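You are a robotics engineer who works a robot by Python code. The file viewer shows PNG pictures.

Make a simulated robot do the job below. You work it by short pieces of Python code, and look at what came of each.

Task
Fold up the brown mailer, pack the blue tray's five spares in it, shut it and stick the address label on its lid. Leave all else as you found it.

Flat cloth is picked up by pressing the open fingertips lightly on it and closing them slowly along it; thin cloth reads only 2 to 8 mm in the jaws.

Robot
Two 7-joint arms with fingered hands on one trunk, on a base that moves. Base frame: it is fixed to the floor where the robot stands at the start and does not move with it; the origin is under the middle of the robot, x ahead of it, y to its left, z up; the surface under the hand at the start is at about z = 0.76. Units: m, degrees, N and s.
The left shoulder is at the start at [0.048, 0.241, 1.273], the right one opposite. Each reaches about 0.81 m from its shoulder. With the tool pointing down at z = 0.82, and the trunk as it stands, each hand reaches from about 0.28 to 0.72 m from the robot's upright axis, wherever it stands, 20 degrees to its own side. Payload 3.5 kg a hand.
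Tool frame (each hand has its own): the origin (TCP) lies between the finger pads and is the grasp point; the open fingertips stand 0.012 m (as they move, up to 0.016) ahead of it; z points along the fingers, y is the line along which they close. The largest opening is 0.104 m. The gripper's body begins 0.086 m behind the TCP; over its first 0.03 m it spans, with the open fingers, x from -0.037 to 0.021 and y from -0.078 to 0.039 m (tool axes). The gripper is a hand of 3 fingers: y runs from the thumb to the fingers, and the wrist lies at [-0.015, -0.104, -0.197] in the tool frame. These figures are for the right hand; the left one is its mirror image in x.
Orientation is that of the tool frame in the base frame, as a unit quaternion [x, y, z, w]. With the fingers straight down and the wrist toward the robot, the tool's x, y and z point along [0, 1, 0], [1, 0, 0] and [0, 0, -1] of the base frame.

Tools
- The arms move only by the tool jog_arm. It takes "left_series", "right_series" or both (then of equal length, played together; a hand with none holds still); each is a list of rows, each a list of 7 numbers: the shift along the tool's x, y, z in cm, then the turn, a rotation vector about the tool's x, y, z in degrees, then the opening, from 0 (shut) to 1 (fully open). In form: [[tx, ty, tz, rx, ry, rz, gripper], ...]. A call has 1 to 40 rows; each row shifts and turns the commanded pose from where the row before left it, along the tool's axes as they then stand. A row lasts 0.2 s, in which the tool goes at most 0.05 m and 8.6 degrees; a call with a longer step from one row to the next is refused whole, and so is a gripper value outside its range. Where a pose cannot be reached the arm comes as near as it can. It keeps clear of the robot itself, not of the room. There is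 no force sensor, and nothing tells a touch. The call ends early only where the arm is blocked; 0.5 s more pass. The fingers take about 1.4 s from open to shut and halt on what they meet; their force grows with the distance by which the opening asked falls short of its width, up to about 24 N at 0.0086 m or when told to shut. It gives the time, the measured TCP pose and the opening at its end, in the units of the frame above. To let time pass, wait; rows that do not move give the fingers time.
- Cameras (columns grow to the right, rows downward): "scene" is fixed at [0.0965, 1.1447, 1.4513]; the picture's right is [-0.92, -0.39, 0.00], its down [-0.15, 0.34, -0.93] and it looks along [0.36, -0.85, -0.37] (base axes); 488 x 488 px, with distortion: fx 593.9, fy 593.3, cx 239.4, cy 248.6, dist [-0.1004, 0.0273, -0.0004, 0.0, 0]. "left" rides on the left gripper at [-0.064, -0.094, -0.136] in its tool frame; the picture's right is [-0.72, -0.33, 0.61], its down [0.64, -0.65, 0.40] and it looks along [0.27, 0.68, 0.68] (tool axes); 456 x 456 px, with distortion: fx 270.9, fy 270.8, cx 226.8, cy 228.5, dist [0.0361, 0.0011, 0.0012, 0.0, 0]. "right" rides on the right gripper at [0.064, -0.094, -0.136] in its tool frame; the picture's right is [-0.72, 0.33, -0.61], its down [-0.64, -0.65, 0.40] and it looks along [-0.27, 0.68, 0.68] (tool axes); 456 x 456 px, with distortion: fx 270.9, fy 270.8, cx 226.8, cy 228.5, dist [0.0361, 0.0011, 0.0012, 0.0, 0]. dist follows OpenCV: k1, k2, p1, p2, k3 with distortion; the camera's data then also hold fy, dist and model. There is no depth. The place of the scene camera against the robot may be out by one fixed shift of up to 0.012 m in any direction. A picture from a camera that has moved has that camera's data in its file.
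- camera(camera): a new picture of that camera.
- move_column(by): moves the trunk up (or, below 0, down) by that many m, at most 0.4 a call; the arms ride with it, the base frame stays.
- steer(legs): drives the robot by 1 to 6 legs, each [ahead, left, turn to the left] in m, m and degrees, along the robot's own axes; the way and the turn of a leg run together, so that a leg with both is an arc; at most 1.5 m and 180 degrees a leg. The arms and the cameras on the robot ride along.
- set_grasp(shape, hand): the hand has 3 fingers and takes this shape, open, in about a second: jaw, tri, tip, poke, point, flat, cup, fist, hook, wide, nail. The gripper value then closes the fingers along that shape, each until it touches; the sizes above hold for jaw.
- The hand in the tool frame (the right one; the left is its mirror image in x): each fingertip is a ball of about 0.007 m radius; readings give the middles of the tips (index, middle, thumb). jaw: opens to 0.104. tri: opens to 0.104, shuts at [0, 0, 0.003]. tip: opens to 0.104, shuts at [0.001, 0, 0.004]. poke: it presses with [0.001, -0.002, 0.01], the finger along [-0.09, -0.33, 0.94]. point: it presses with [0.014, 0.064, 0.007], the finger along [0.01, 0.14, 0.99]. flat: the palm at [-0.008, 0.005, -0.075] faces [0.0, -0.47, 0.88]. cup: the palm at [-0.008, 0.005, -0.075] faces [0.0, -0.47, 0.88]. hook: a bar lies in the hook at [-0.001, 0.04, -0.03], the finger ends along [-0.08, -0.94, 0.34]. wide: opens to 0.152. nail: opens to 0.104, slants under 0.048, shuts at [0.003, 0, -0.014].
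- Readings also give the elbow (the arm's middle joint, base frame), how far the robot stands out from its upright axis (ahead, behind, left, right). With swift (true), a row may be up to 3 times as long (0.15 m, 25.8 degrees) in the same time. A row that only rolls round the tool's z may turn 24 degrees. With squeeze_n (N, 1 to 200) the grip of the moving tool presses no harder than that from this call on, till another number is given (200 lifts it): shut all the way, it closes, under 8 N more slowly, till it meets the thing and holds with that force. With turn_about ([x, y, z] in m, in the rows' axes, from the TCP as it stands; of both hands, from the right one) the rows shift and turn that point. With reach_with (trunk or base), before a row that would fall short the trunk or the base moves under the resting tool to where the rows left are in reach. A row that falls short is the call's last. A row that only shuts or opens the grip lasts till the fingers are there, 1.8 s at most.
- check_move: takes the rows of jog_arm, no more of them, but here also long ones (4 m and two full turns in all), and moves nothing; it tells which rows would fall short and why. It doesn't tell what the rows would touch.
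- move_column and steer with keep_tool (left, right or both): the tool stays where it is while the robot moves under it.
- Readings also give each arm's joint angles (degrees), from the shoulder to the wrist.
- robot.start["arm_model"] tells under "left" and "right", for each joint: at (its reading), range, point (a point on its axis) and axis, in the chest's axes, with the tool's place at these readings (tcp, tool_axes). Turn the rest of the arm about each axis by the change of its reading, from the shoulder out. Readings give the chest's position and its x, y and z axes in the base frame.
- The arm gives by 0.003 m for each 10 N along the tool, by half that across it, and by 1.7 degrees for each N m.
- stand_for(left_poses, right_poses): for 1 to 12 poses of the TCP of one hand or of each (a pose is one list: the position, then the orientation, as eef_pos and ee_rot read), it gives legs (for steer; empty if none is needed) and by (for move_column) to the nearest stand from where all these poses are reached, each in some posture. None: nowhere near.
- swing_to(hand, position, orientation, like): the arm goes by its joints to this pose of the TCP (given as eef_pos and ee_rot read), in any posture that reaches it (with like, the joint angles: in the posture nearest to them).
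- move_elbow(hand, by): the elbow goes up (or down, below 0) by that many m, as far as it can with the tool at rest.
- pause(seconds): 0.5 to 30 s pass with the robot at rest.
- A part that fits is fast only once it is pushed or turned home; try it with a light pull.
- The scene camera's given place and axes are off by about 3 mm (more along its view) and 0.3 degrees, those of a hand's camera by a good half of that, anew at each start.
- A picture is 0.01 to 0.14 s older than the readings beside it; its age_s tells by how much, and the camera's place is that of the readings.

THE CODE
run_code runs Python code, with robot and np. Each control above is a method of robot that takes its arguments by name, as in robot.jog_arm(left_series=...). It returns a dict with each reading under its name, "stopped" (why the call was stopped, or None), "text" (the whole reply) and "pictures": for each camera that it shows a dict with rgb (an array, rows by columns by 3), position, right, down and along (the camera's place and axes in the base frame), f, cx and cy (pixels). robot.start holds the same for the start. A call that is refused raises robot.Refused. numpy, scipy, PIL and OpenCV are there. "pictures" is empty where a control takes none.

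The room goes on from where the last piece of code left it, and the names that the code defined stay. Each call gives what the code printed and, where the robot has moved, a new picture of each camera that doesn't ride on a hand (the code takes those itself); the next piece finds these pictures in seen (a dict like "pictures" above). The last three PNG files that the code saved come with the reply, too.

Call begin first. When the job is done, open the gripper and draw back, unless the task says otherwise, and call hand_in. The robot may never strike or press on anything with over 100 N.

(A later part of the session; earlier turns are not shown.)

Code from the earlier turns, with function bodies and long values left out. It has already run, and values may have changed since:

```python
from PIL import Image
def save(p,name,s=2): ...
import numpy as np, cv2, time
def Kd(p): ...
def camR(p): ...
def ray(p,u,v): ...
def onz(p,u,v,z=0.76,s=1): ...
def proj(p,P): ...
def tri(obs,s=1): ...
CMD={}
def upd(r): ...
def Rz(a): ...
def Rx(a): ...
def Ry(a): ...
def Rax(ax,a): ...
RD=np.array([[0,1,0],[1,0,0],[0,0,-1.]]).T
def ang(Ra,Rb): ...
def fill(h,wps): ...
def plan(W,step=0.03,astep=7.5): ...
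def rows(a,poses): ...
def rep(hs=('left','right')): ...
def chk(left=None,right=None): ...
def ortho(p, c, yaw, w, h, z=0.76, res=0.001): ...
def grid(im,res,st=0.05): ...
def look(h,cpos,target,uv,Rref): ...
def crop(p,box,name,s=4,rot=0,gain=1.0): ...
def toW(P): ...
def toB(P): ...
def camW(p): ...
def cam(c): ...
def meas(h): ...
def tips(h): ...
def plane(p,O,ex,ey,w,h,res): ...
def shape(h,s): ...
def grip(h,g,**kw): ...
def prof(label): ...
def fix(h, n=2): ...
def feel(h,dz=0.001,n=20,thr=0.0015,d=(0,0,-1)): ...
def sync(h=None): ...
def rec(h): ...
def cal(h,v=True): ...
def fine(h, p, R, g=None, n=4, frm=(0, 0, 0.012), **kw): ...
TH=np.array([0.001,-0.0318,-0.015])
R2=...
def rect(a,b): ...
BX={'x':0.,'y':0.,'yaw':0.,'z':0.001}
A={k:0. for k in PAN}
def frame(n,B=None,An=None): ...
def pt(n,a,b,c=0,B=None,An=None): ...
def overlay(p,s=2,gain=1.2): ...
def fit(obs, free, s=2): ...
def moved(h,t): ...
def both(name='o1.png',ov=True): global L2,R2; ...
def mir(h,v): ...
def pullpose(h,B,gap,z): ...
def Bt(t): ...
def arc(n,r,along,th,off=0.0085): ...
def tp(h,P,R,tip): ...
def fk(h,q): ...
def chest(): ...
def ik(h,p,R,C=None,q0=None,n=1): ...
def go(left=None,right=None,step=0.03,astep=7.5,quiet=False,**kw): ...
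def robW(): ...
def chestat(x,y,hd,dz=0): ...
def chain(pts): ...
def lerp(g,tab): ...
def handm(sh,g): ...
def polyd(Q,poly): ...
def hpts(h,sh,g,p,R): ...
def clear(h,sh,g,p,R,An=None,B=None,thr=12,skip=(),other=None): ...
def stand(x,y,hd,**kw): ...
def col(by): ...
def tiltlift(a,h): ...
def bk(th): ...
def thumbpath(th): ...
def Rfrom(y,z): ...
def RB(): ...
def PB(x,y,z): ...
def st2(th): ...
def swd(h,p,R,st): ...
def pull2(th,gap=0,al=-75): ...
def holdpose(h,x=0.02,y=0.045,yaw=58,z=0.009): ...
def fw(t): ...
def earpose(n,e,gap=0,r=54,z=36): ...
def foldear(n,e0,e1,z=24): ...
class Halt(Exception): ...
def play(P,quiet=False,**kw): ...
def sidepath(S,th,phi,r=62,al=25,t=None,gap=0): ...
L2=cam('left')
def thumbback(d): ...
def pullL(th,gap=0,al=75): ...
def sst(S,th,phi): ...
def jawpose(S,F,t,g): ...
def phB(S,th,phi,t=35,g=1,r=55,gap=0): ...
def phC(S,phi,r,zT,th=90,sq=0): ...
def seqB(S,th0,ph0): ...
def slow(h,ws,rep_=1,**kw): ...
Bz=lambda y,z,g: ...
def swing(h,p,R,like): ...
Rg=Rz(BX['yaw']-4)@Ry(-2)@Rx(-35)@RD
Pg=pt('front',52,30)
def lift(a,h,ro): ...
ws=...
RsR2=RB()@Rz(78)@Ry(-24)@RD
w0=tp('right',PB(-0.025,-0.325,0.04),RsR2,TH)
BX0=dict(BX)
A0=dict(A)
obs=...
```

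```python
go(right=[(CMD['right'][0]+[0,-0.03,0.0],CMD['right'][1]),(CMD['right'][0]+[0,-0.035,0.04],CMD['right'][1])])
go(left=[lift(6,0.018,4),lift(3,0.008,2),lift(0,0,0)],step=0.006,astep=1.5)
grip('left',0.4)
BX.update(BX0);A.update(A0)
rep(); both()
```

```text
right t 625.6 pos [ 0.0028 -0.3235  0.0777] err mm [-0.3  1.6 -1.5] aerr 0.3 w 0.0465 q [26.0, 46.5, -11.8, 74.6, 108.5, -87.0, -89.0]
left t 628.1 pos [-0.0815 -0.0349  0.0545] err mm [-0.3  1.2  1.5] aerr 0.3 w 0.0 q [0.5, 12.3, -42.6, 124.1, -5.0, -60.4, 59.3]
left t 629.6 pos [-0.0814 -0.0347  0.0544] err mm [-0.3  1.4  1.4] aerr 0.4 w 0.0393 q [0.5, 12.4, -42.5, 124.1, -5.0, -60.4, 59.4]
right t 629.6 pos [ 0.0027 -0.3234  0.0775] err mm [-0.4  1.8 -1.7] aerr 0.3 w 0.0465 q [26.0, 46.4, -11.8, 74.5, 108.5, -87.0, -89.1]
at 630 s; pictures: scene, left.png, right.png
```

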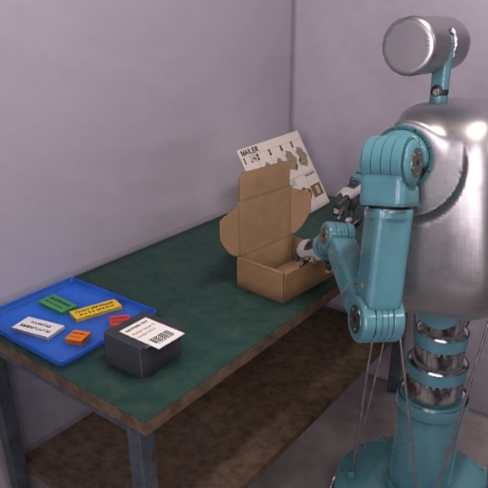

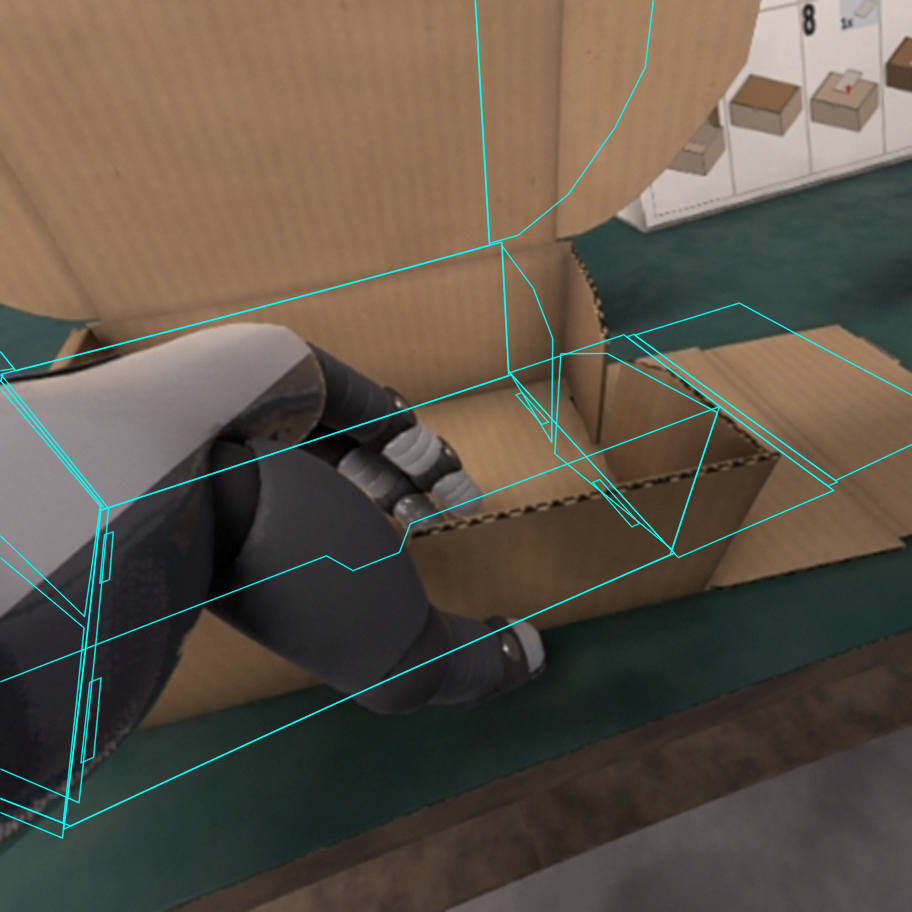

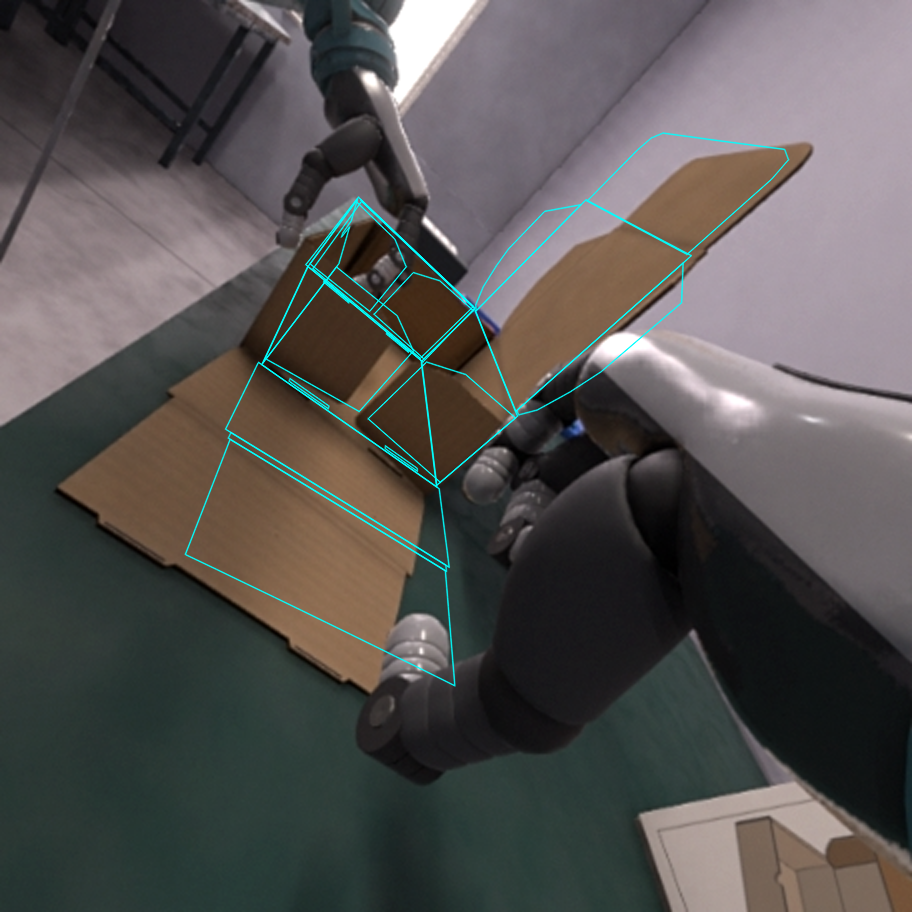

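```python
obs=[(R2,56,489,'inR',80,-71,0),(R2,241,347,'front',0,117,0),(R2,168,392,'outR',83,-78,0),(R2,413,572,'outR',83,78,0),
(L2,779,455,'front',81.5,117,0),(L2,706,589,'front',0,117,0),(L2,571,241,'back',82,-117,0),(L2,838,325,'inR',80,71,1),(L2,905,545,'outR',83,-78,0),(L2,98,322,'back',82,117,0),(R2,704,252,'lid',148,-110,0)]
fit(obs,['x','y','yaw','front','back','lid'])
Image.fromarray(overlay(L2)).save('left.png');Image.fromarray(overlay(R2)).save('right.png')
for n,a,b in [('inR',80,71),('inR',80,-71),('base',75,119),('base',75,-119),('base',-75,119),('base',-75,-119)]: print(n,a,b,np.round(pt(n,a,b),4))
```

```text
{'x': -0.0018, 'y': -0.0162, 'yaw': -5.2929, 'front': 82.7033, 'back': 84.9106, 'lid': 4.1297} res [-6.6 -0.2 -2.8  0.7 -4.5 -1.3 -4.2  3.7  0.9 -0.8 -5.6 -6.1 -2.4 -4.5
 -2.2 -2.4 -1.6 -3.2 -4.8  1.1 -0.4  0.3]
inR 80 71 [ 0.0424 -0.309   0.001 ]
inR 80 -71 [-0.099  -0.2959  0.001 ]
base 75 119 [0.0839 0.0954 0.001 ]
base 75 -119 [ 0.0619 -0.1416  0.001 ]
base -75 119 [-0.0655  0.1092  0.001 ]
base -75 -119 [-0.0875 -0.1278  0.001 ]
at 630 s; pictures: left.png, right.png
```

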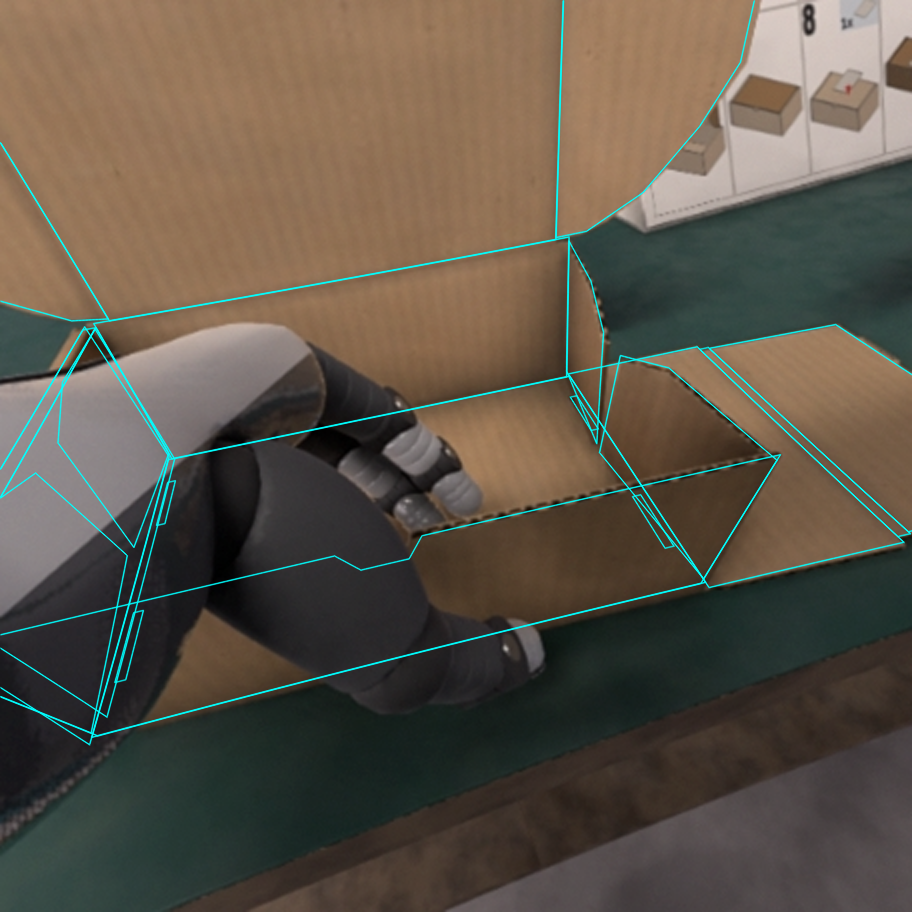

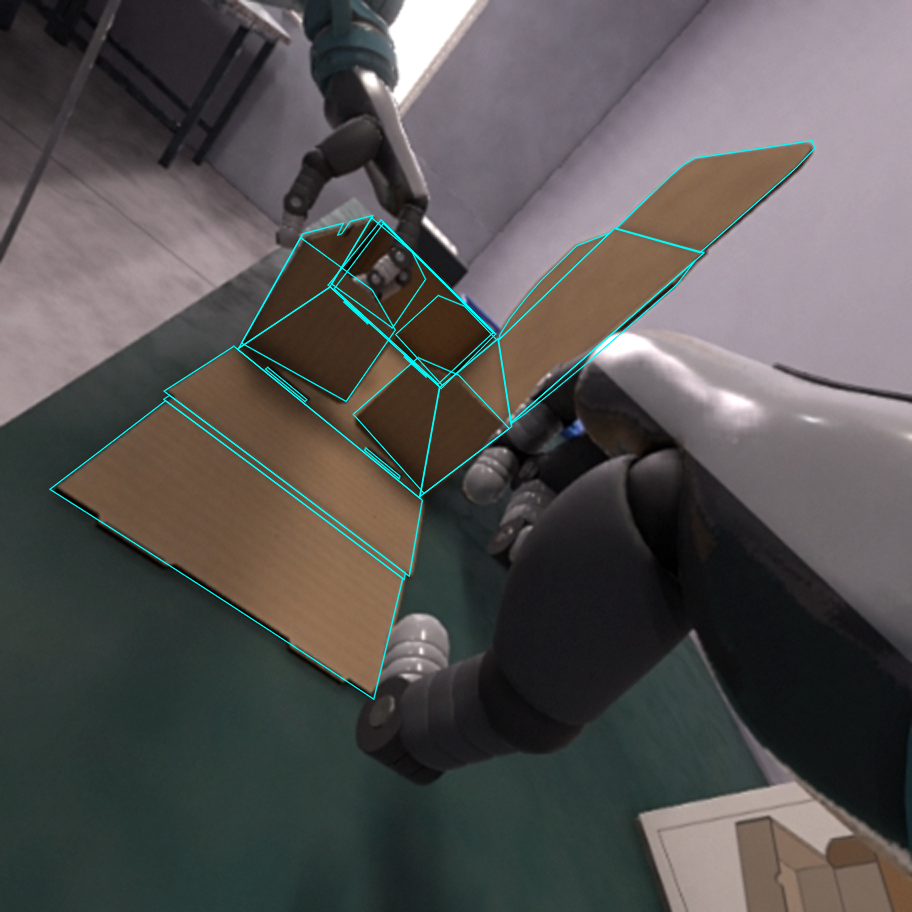

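```python
Rg0=Rg.copy()
Rg=RB()@Rz(-3)@Ry(-7)@RD; Pg=pt('front',55,25)
ws=[(CMD['left'][0]-Rg0[:,2]*0.06,Rg0,0.4),(Pg-Rg[:,2]*0.055,Rg,0.4),(Pg,Rg,0.4)]
for w in ws: print(np.round(w[0],3),clear('left','jaw',0.4,np.array(w[0]),w[1],thr=25,other=('nail',0.45,*CMD['right'][:2])))
Hb=PB(0.0765,0,0)
def lift(a):
    Q=RB()@Ry(a)@RB().T; return (Hb+Q@(Pg-Hb),Q@Rg)
print(lift(15)[0],lift(15)[1][:,2])
r=chk(left=ws+[lift(8),lift(16)])
```

```text
[-0.084 -0.002  0.102] thumb/front:23 middle/front:24
[-0.093 -0.033  0.11 ] 
[-0.086 -0.033  0.056] index/front:19 thumb/front:19 middle/front:20
[-0.0665 -0.0353  0.0948] [-0.1393  0.0065 -0.9902]
left hand would fall short: row 2, 3 (row 2: the arm would meet the robot's body; short by 0.011 m and 12.0 degrees; another posture of the arm reaches the last pose; with reach_with the robot looks for a place from which the rows are in reach)
left fingertips at the last pose, as now bent (base frame): [[0.505, -0.293, 0.85], [0.511, -0.277, 0.85], [0.456, -0.266, 0.86]]
at 630 s; pictures: scene
```

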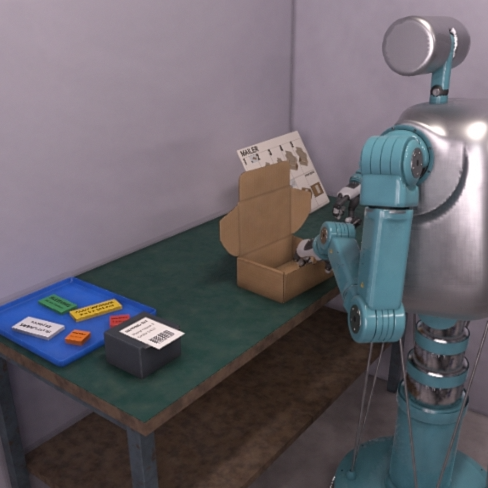

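```python
for ry,rx,rz,b in [(5,0,-3,25),(5,-8,-3,25),(0,-10,-3,22),(8,0,-3,-20),(0,0,-3,-20)]:
    Rg=RB()@Rz(rz)@Ry(ry)@Rx(rx)@RD; Pg=pt('front',55,b)
    ws=[(CMD['left'][0]-Rg0[:,2]*0.06,Rg0,0.4),(Pg+[0,0,0.05],Rg,0.4),(Pg,Rg,0.4)]
    print(ry,rx,rz,b); r=chk(left=ws+[lift(8),lift(16)])
```

```text
5 0 -3 25
every row is in reach
left fingertips at the last pose, as now bent (base frame): [[0.503, -0.292, 0.845], [0.509, -0.276, 0.845], [0.457, -0.266, 0.866]]
5 -8 -3 25
every row is in reach
left fingertips at the last pose, as now bent (base frame): [[0.503, -0.292, 0.846], [0.509, -0.276, 0.843], [0.457, -0.267, 0.866]]
0 -10 -3 22
every row is in reach
left fingertips at the last pose, as now bent (base frame): [[0.505, -0.29, 0.848], [0.511, -0.274, 0.845], [0.458, -0.264, 0.864]]
8 0 -3 -20
every row is in reach
left fingertips at the last pose, as now bent (base frame): [[0.517, -0.249, 0.844], [0.523, -0.233, 0.843], [0.473, -0.224, 0.867]]
0 0 -3 -20
every row is in reach
left fingertips at the last pose, as now bent (base frame): [[0.519, -0.25, 0.847], [0.525, -0.234, 0.847], [0.472, -0.224, 0.863]]
at 630 s; pictures: scene
```

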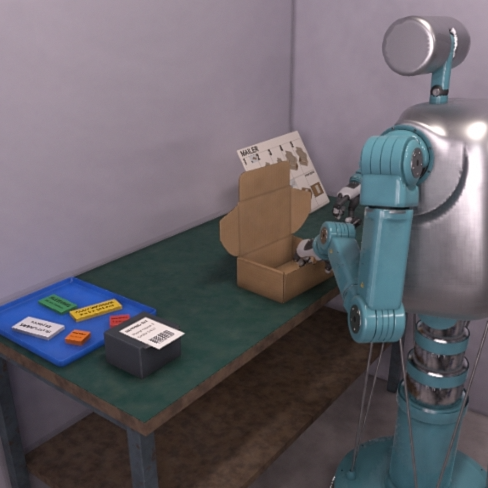

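```python
Rg=RB()@Rz(-3)@Ry(4)@RD; Pg=pt('front',55,22)
ws=[(CMD['left'][0]-Rg0[:,2]*0.06,Rg0,0.4),(Pg+[0,0,0.05],Rg,0.4),(Pg,Rg,0.4)]
print(clear('left','jaw',0.0,Pg,Rg,thr=10))
go(left=ws[:2]); go(left=ws[2:],step=0.015)
grip('left',0,squeeze_n=14)
def lift(a):
    Q=RB()@Ry(a)@RB().T; return (Hb+Q@(Pg-Hb),RB()@Ry(a*0.4)@RB().T@Rg)
go(left=[lift(5),lift(10),lift(15)],step=0.006,astep=1.5)
BX0=dict(BX);A0=dict(A)
def tipB(a):
    Q=RB()@Ry(a)@RB().T; o=Hb+Q@(np.array([BX0['x'],BX0['y'],0.001])-Hb); return dict(BX0,x=o[0],y=o[1],z=o[2],pitch=a)
BX.update(tipB(15))
rep(); both()
```

```text
index/front:-3 middle/front:-2 thumb/front:0
left t 632.1 pos [-0.0868 -0.0291  0.1078] err mm [-0.9  1.4  2.2] aerr 0.4 w 0.0395 q [26.6, 1.1, -58.4, 122.9, -9.2, -110.4, 47.1]
left t 633.4 pos [-0.0866 -0.0317  0.0577] err mm [-0.6 -1.2  2.1] aerr 0.4 w 0.0395 q [23.7, 4.4, -60.5, 117.4, -10.2, -100.9, 50.3]
left t 637.7 pos [-0.0668 -0.0308  0.0983] err mm [-0.6  1.6  3.5] aerr 0.1 w 0.0 q [29.7, -1.1, -53.1, 115.6, -2.1, -110.3, 44.9]
left t 637.7 pos [-0.0668 -0.0308  0.0983] err mm [-0.6  1.6  3.5] aerr 0.1 w 0.0 q [29.7, -1.1, -53.1, 115.6, -2.1, -110.3, 44.9]
right t 637.7 pos [ 0.0027 -0.3233  0.0775] err mm [-0.4  1.9 -1.7] aerr 0.3 w 0.0465 q [26.0, 46.4, -11.8, 74.6, 108.6, -87.0, -89.0]
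at 638 s; pictures: scene, left.png, right.png
```

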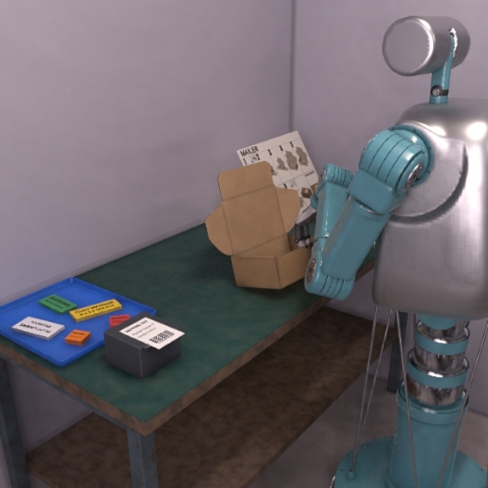

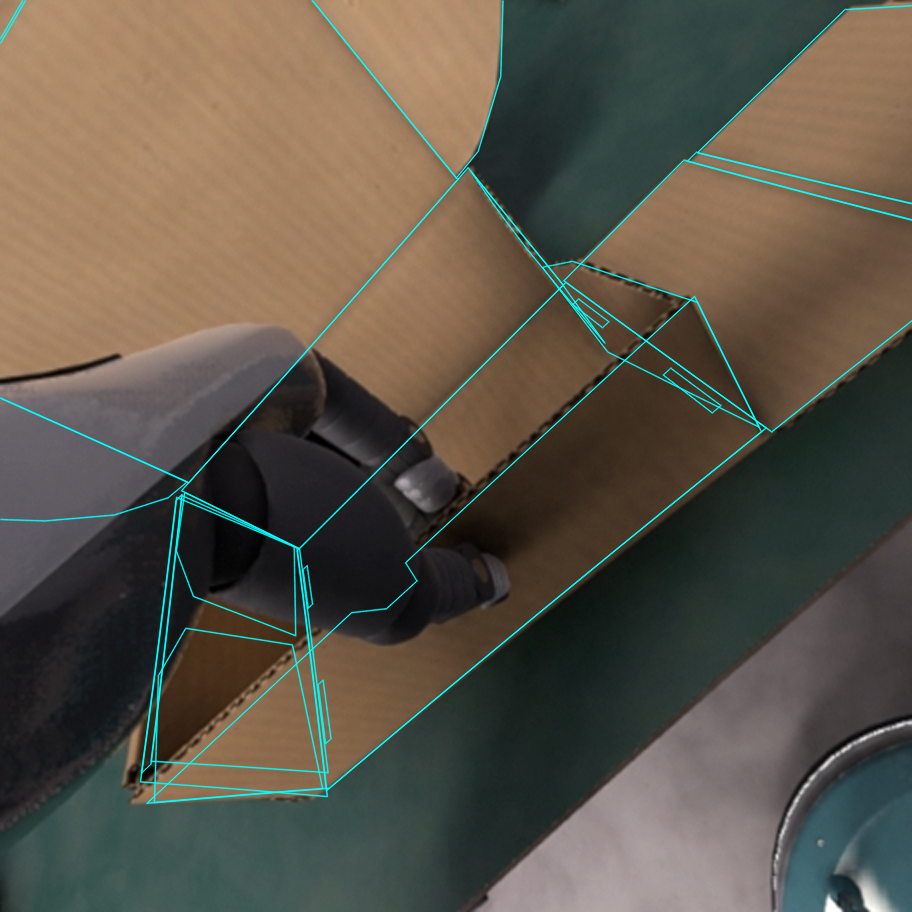

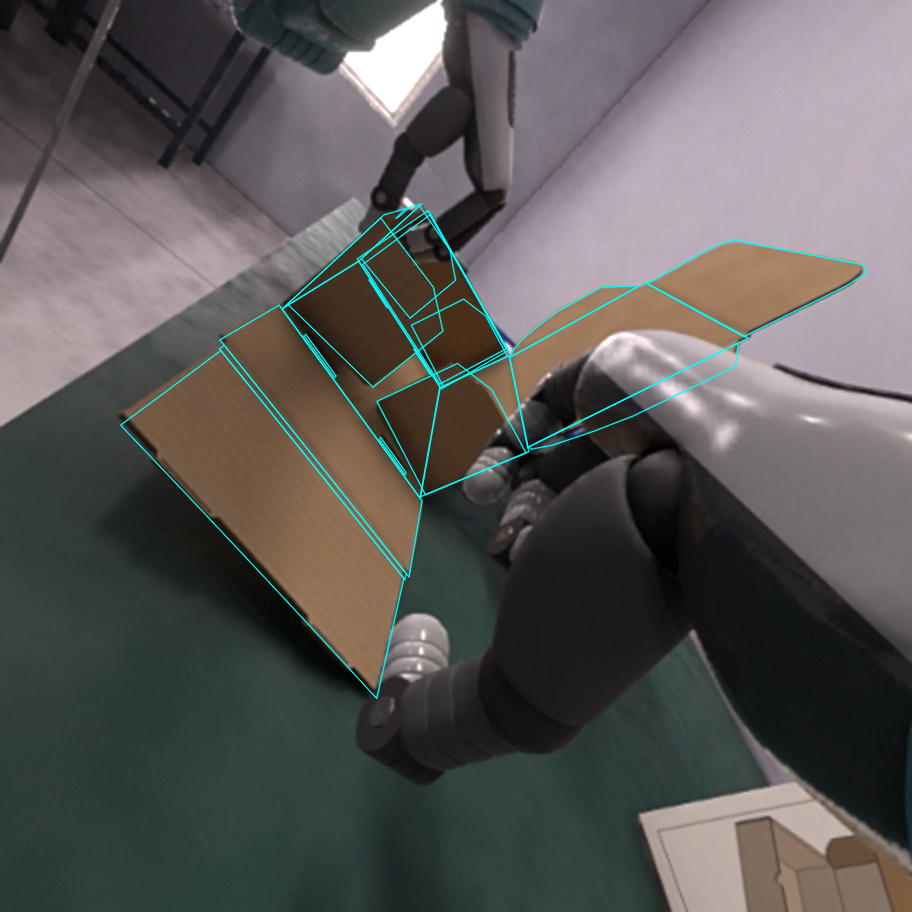

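```python
At=dict(A);Bt=dict(BX); BX.update(BX0)
RsR2=RB()@Rz(78)@Ry(-24)@RD
ws=[tp('right',PB(-0.04,-0.318,0.06),RsR2,TH),tp('right',PB(-0.04,-0.312,0.0165),RsR2,TH),tp('right',PB(-0.04,-0.2695,0.0165),RsR2,TH)]
BX.update(Bt)
for w in ws: print(clear('right','nail',0.45,*w,thr=12))
r=chk(right=ws)
go(right=ws[:1]); fine('right',*ws[1],n=3,frm=(0,0,0.015)); go(right=ws[2:],step=0.012)
print(tips('right'))
both()
```

```text
index/inR:3 thumb/table:3 middle/inR:8
thumb/inR:-3 index/inR:3 thumb/table:3 index/strR:4 index/outR:7 middle/inR:8
every row is in reach
right fingertips at the last pose, as now bent (base frame): [[0.453, -0.467, 0.801], [0.438, -0.51, 0.817], [0.424, -0.515, 0.777]]
right t 638.8 pos [-0.06   -0.2957  0.0616] err mm [-0.5  0.2  2.4] aerr 0.3 w 0.0465 q [-1.8, 50.4, -0.5, 98.7, 109.6, -66.8, -81.7]
cal right 12 [0.1 0.  0.2] 0.08
right t 644.1 pos [-0.0533 -0.249   0.015 ] err mm [ 1.7 -1.4 -0.7] aerr 0.3 w 0.0467 q [2.1, 43.0, -8.4, 96.0, 102.2, -62.8, -82.4]
[[-0.0474 -0.228   0.0401]
 [-0.0508 -0.273   0.0556]
 [-0.0639 -0.2816  0.0154]]
at 644 s; pictures: scene, left.png, right.png
```

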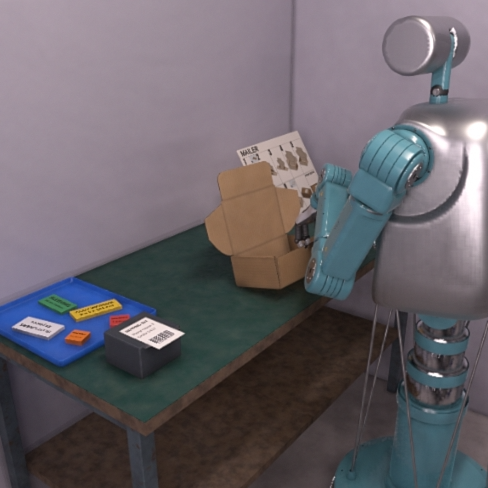

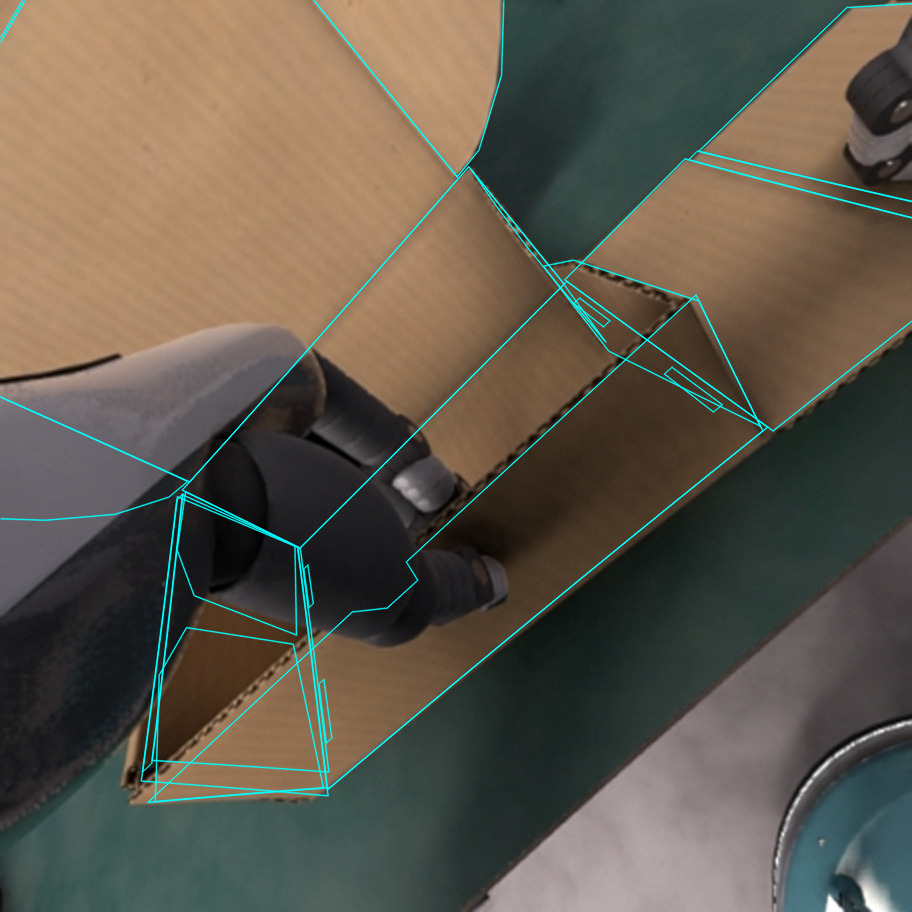

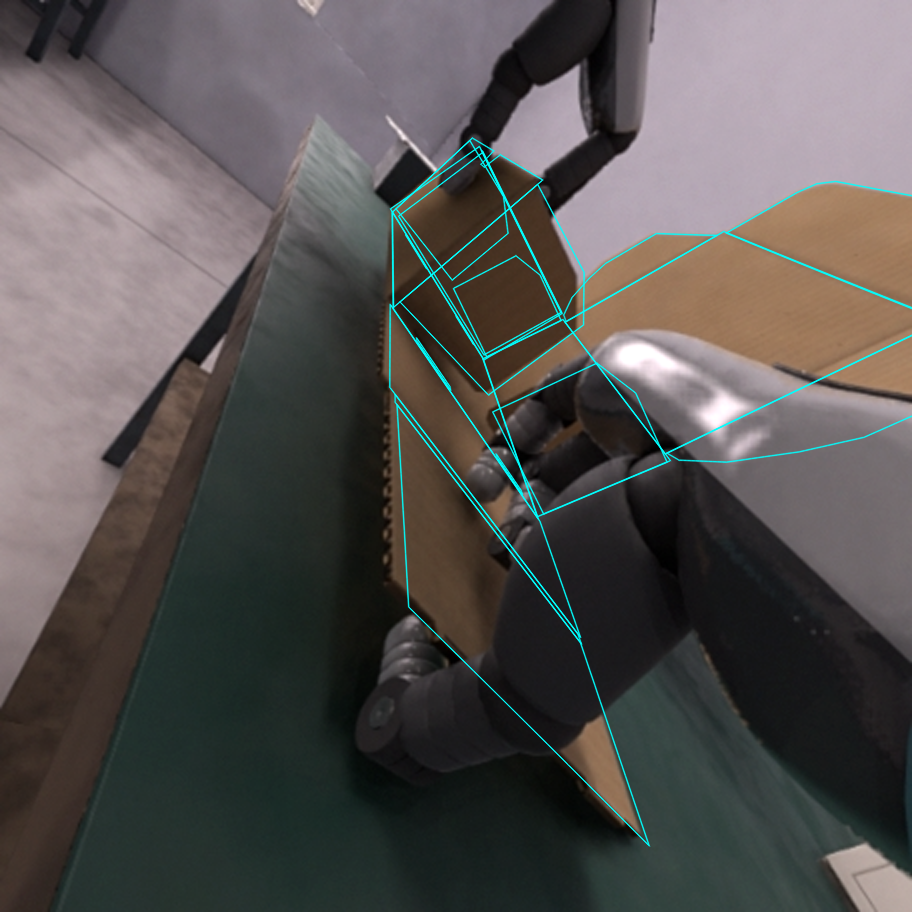

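```python
BX.update(BX0)
w=tp('right',PB(-0.036,-0.265,0.0168),RsR2,TH)
go(left=[lift(9)],right=[w],step=0.006,astep=1.5)
go(left=[lift(4),lift(0)],step=0.006,astep=1.5)
grip('left',0.3)
A.update(outR=6,strR=1.5,inR=1.5)
rep(); both()
```

```text
left t 645.2 pos [-0.0757 -0.0295  0.0819] err mm [-0.4  2.   2.2] aerr 0.4 w 0.0007 q [26.8, 1.1, -55.9, 117.0, -5.4, -107.2, 46.7]
right t 645.2 pos [-0.0496 -0.2445  0.0159] err mm [ 1.1 -1.  -0.1] aerr 0.2 w 0.045 q [3.0, 42.5, -8.9, 95.6, 101.7, -62.6, -81.9]
left t 646.9 pos [-0.087  -0.0285  0.0582] err mm [-1.   2.   2.6] aerr 0.5 w 0.0009 q [23.6, 4.9, -60.5, 117.5, -10.0, -100.8, 50.6]
left t 648.2 pos [-0.087  -0.0289  0.0579] err mm [-1.   1.6  2.3] aerr 0.5 w 0.03 q [23.6, 4.8, -60.5, 117.5, -9.9, -100.8, 50.6]
right t 648.2 pos [-0.0501 -0.2441  0.0157] err mm [ 0.5 -0.6 -0.3] aerr 0.1 w 0.0464 q [3.1, 42.3, -9.1, 95.6, 101.6, -62.6, -81.9]
at 648 s; pictures: scene, left.png, right.png
```

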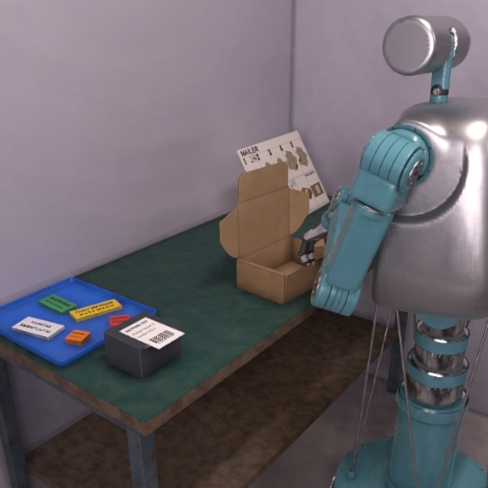

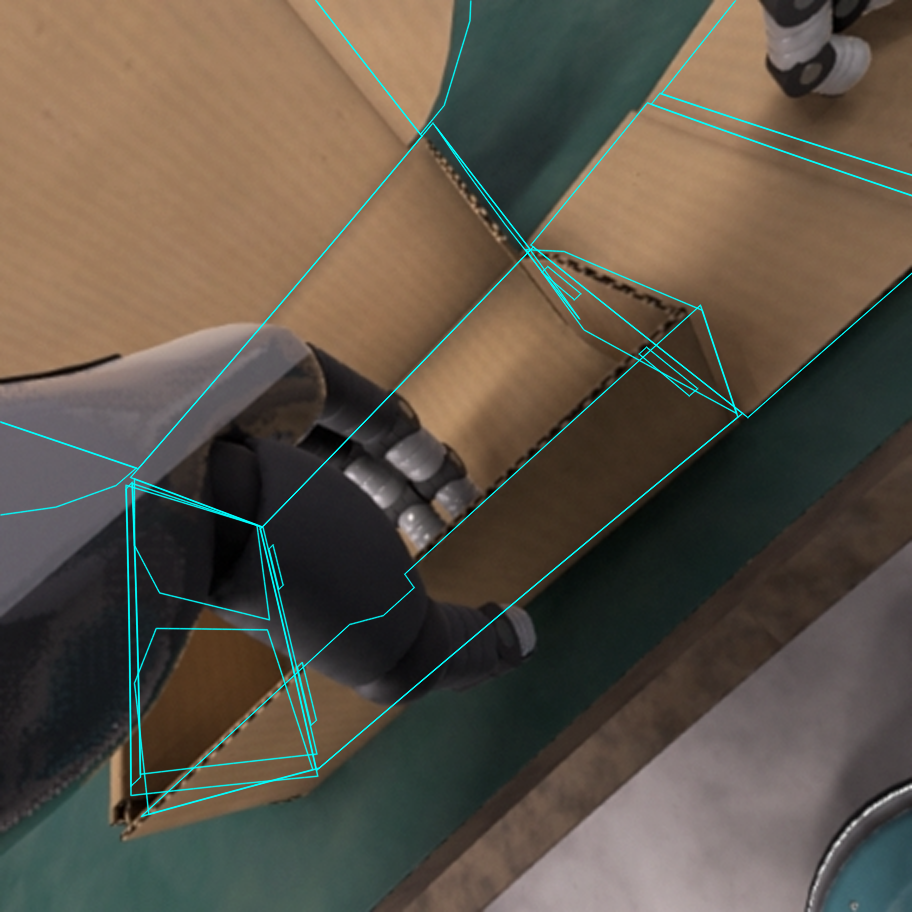

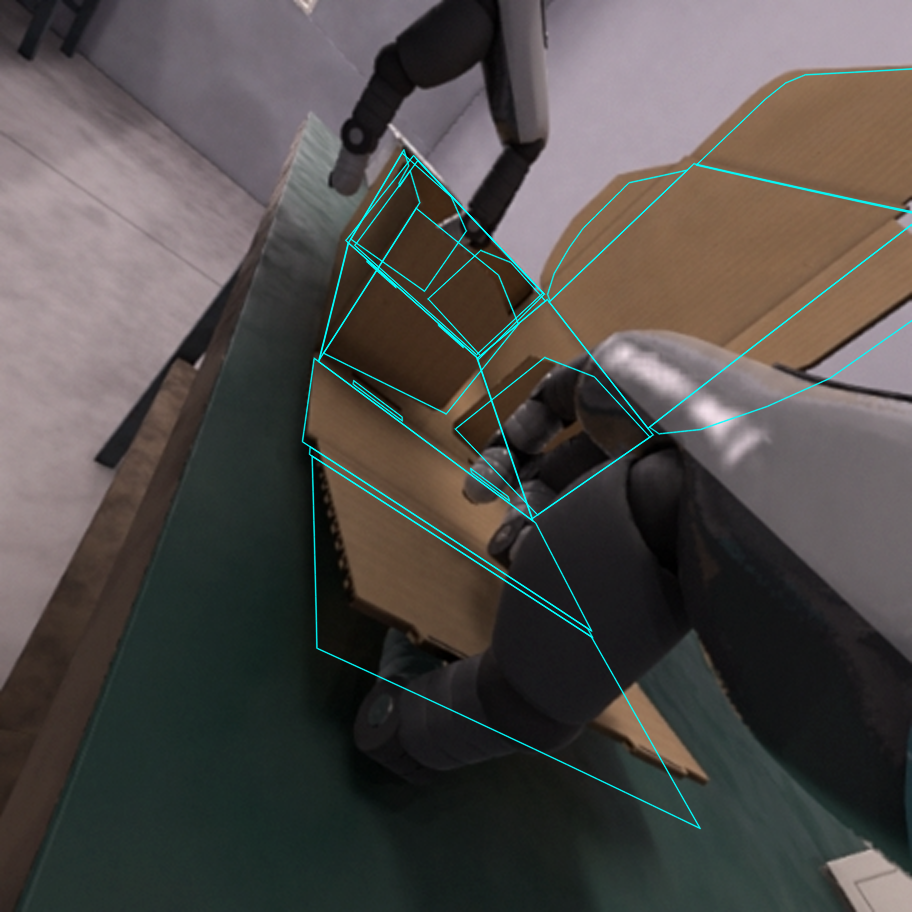

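```python
obs=[(R2,352,600,'inR',80,-71,0),(R2,708,780,'inR',80,71,0),(R2,402,146,'front',81.5,117,0),(R2,305,440,'outR',83,-78,0),
(L2,688,312,'front',81.5,117,0),(L2,743,418,'front',0,117,0),(L2,425,140,'back',82,-117,0),(L2,633,111,'outR',83,78,1),(L2,128,836,'front',81.5,-117,0),(L2,110,822,'outL',83,78,-1)]
fit(obs,['x','y','yaw','front','back','outR','inR'])
Image.fromarray(overlay(L2)).save('left.png');Image.fromarray(overlay(R2)).save('right.png')
o,Rp=frame('inR'); print((tips('right')[2]-o)@Rp*1000)
```

```text
{'x': -0.0051, 'y': -0.0106, 'yaw': -4.4443, 'front': 81.5377, 'back': 87.2627, 'outR': 5.6423, 'inR': 8.9705} res [ -2.   -2.9   3.5   5.4   9.6  48.1  -4.4  -5.6   9.2  12.8 -11.1  10.
   1.4  -2.2   3.9   2.2   6.6  10.4  11.5  -1. ]
[ 62.0482 -35.3825 -10.2524]
at 648 s; pictures: left.png, right.png
```

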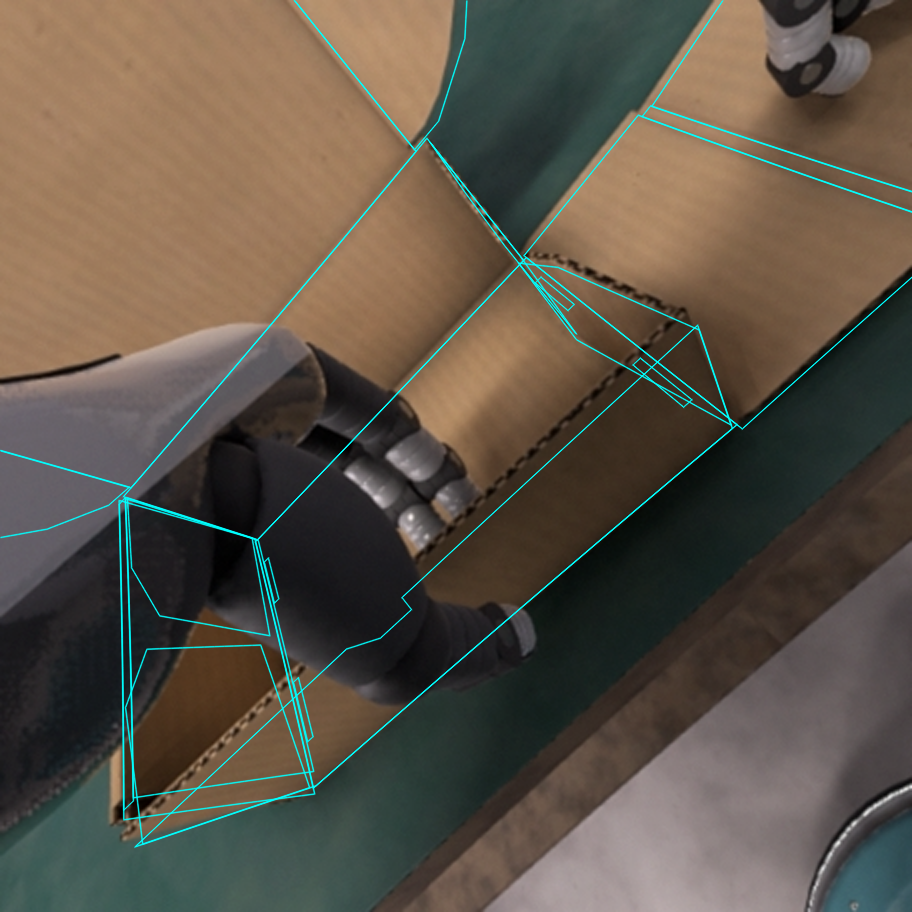

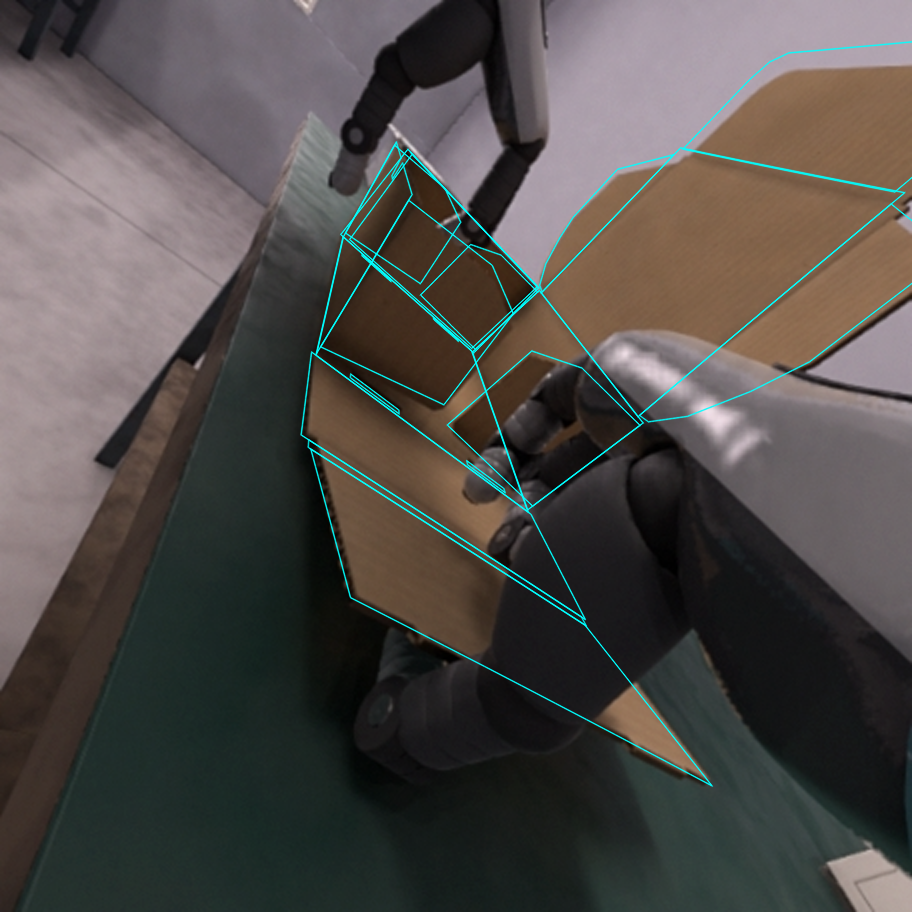

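```python
obs=[o for i,o in enumerate(obs) if i!=2]
fit(obs,['x','y','yaw','front','back','outR','inR','roll','z'])
Image.fromarray(overlay(L2)).save('left.png');Image.fromarray(overlay(R2)).save('right.png')
o,Rp=frame('inR'); print((tips('right')[2]-o)@Rp*1000)
```

```text
{'x': -0.0058, 'y': -0.0106, 'yaw': -4.0775, 'front': 84.4664, 'back': 87.9416, 'outR': 5.7836, 'inR': 9.6055, 'roll': 0.6211, 'z': 0.0028} res [  2.1   1.3   4.4   4.8  -3.6  -3.4   0.8  -2.  -10.3   8.5   2.1  -3.4
   2.7   3.   -2.1   0.8   4.4   2.9]
[ 61.793  -36.3587 -10.0922]
at 648 s; pictures: left.png, right.png
```

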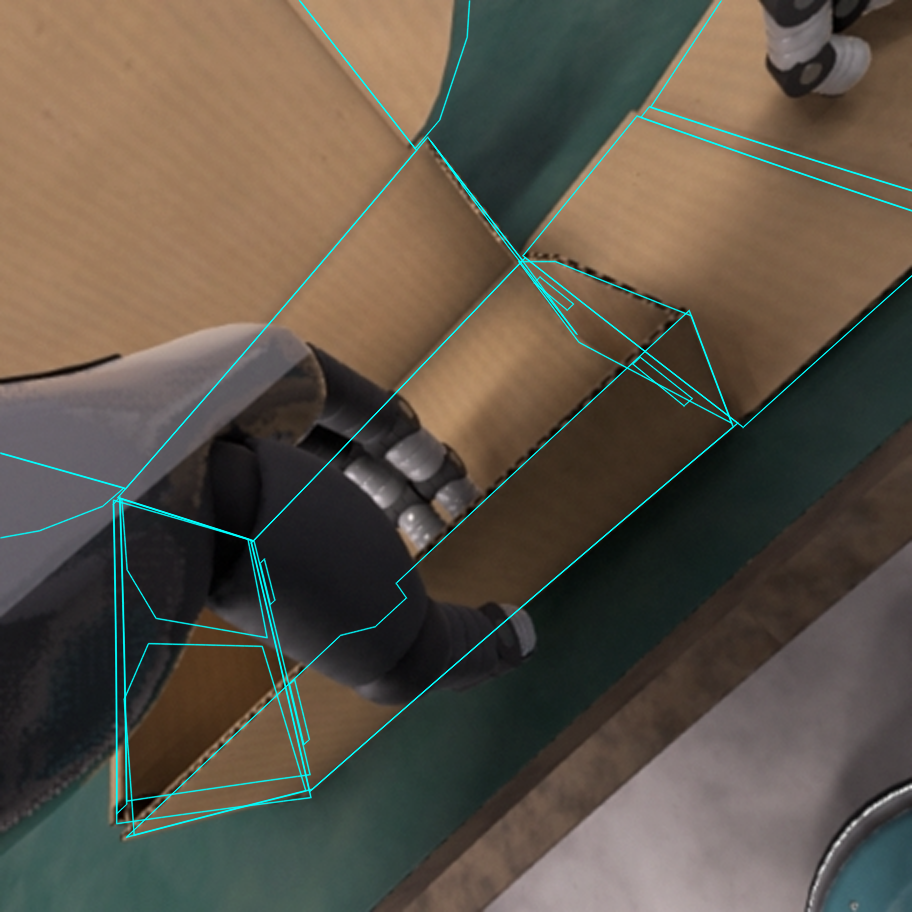

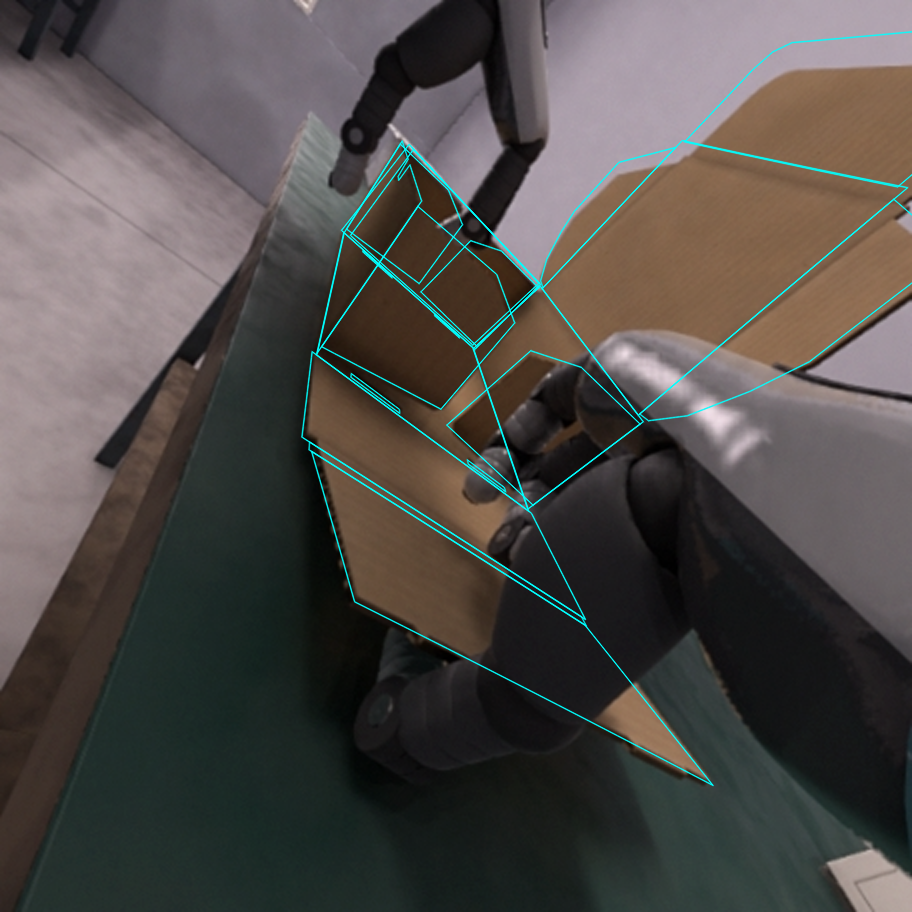

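```python
BX.update(roll=0,z=0.001,yaw=-4.3,x=-0.0052,y=-0.0115); A.update(lid=2,back=87)
PLh,RLh=holdpose('left',x=0,y=0.05,yaw=35)
wl=[(CMD['left'][0]+[0,0.01,0.06],CMD['left'][1],0.3),(PLh+[-0.02,0,0.115],RLh,0.2),(PLh+[0,0,0.06],RLh,0.2),(PLh+[0,0,0.015],RLh,0.2)]
for w in wl: print(clear('left','jaw',w[2],w[0],w[1],thr=14))
r=chk(left=wl)
SA=[(8,8),(12,8),(20,9),(30,10),(40,11),(48,12),(55,13)]
wr=[sidepath('R',*a) for a in SA]
for (w,An),a in zip(wr,SA): print(a,np.round(w[0],3),clear('right','nail',0.45,*w,An=An,thr=10,other=('jaw',0.2,PLh,RLh)))
r=chk(right=[w for w,_ in wr])
```

```text
index/base:10 middle/base:10 index/table:12 middle/table:12 thumb/base:12 thumb/table:14
every row is in reach
left fingertips at the last pose, as now bent (base frame): [[0.57, -0.242, 0.781], [0.584, -0.232, 0.781], [0.548, -0.202, 0.782]]
(8, 8) [-0.04  -0.244  0.021] thumb/inR:-1 thumb/table:9
(12, 8) [-0.04  -0.242  0.032] thumb/inR:0
(20, 9) [-0.04  -0.235  0.052] thumb/inR:0
(30, 10) [-0.041 -0.223  0.076] thumb/inR:0
(40, 11) [-0.041 -0.207  0.098] thumb/inR:0
(48, 12) [-0.04  -0.191  0.113] thumb/inR:0
(55, 13) [-0.04  -0.175  0.124] thumb/inR:0
every row is in reach
right fingertips at the last pose, as now bent (base frame): [[0.482, -0.397, 0.907], [0.476, -0.44, 0.928], [0.461, -0.451, 0.889]]
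at 648 s; pictures: scene
```

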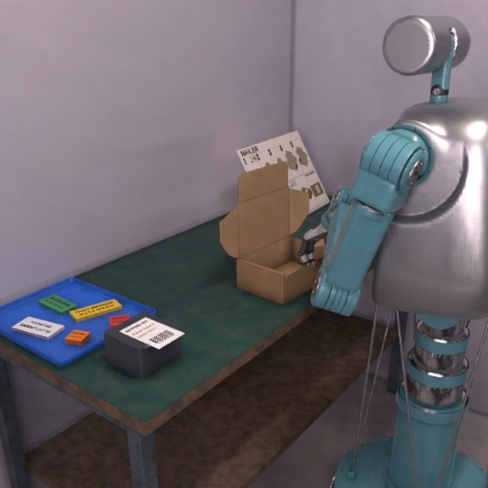

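```python
grip('left',0.3,squeeze_n=200)
go(left=wl[:3]); fine('left',PLh+[0,0,0.012],RLh,0.2,n=2,frm=(0,0,0.02)); go(left=[(PLh,RLh,0.2)],step=0.004)
print(tips('left')); both()
```

```text
left t 651.2 pos [-0.003   0.04    0.0681] err mm [-1.5  1.6 -0.9] aerr 0.6 w 0.0215 q [30.9, 22.0, -44.7, 115.4, 25.5, -77.7, 14.8]
cal left 4 [-0.9  1.2  0.4] 0.31
left t 655.2 pos [-0.003   0.0385  0.0151] err mm [-1.6  0.2  6.1] aerr 0.2 w 0.0217 q [27.1, 21.4, -46.8, 107.9, 21.6, -67.9, 12.7]
[[ 0.0059  0.0231  0.0115]
 [ 0.0169  0.0365  0.0109]
 [-0.0177  0.0507  0.012 ]]
at 655 s; pictures: scene, left.png, right.png
```

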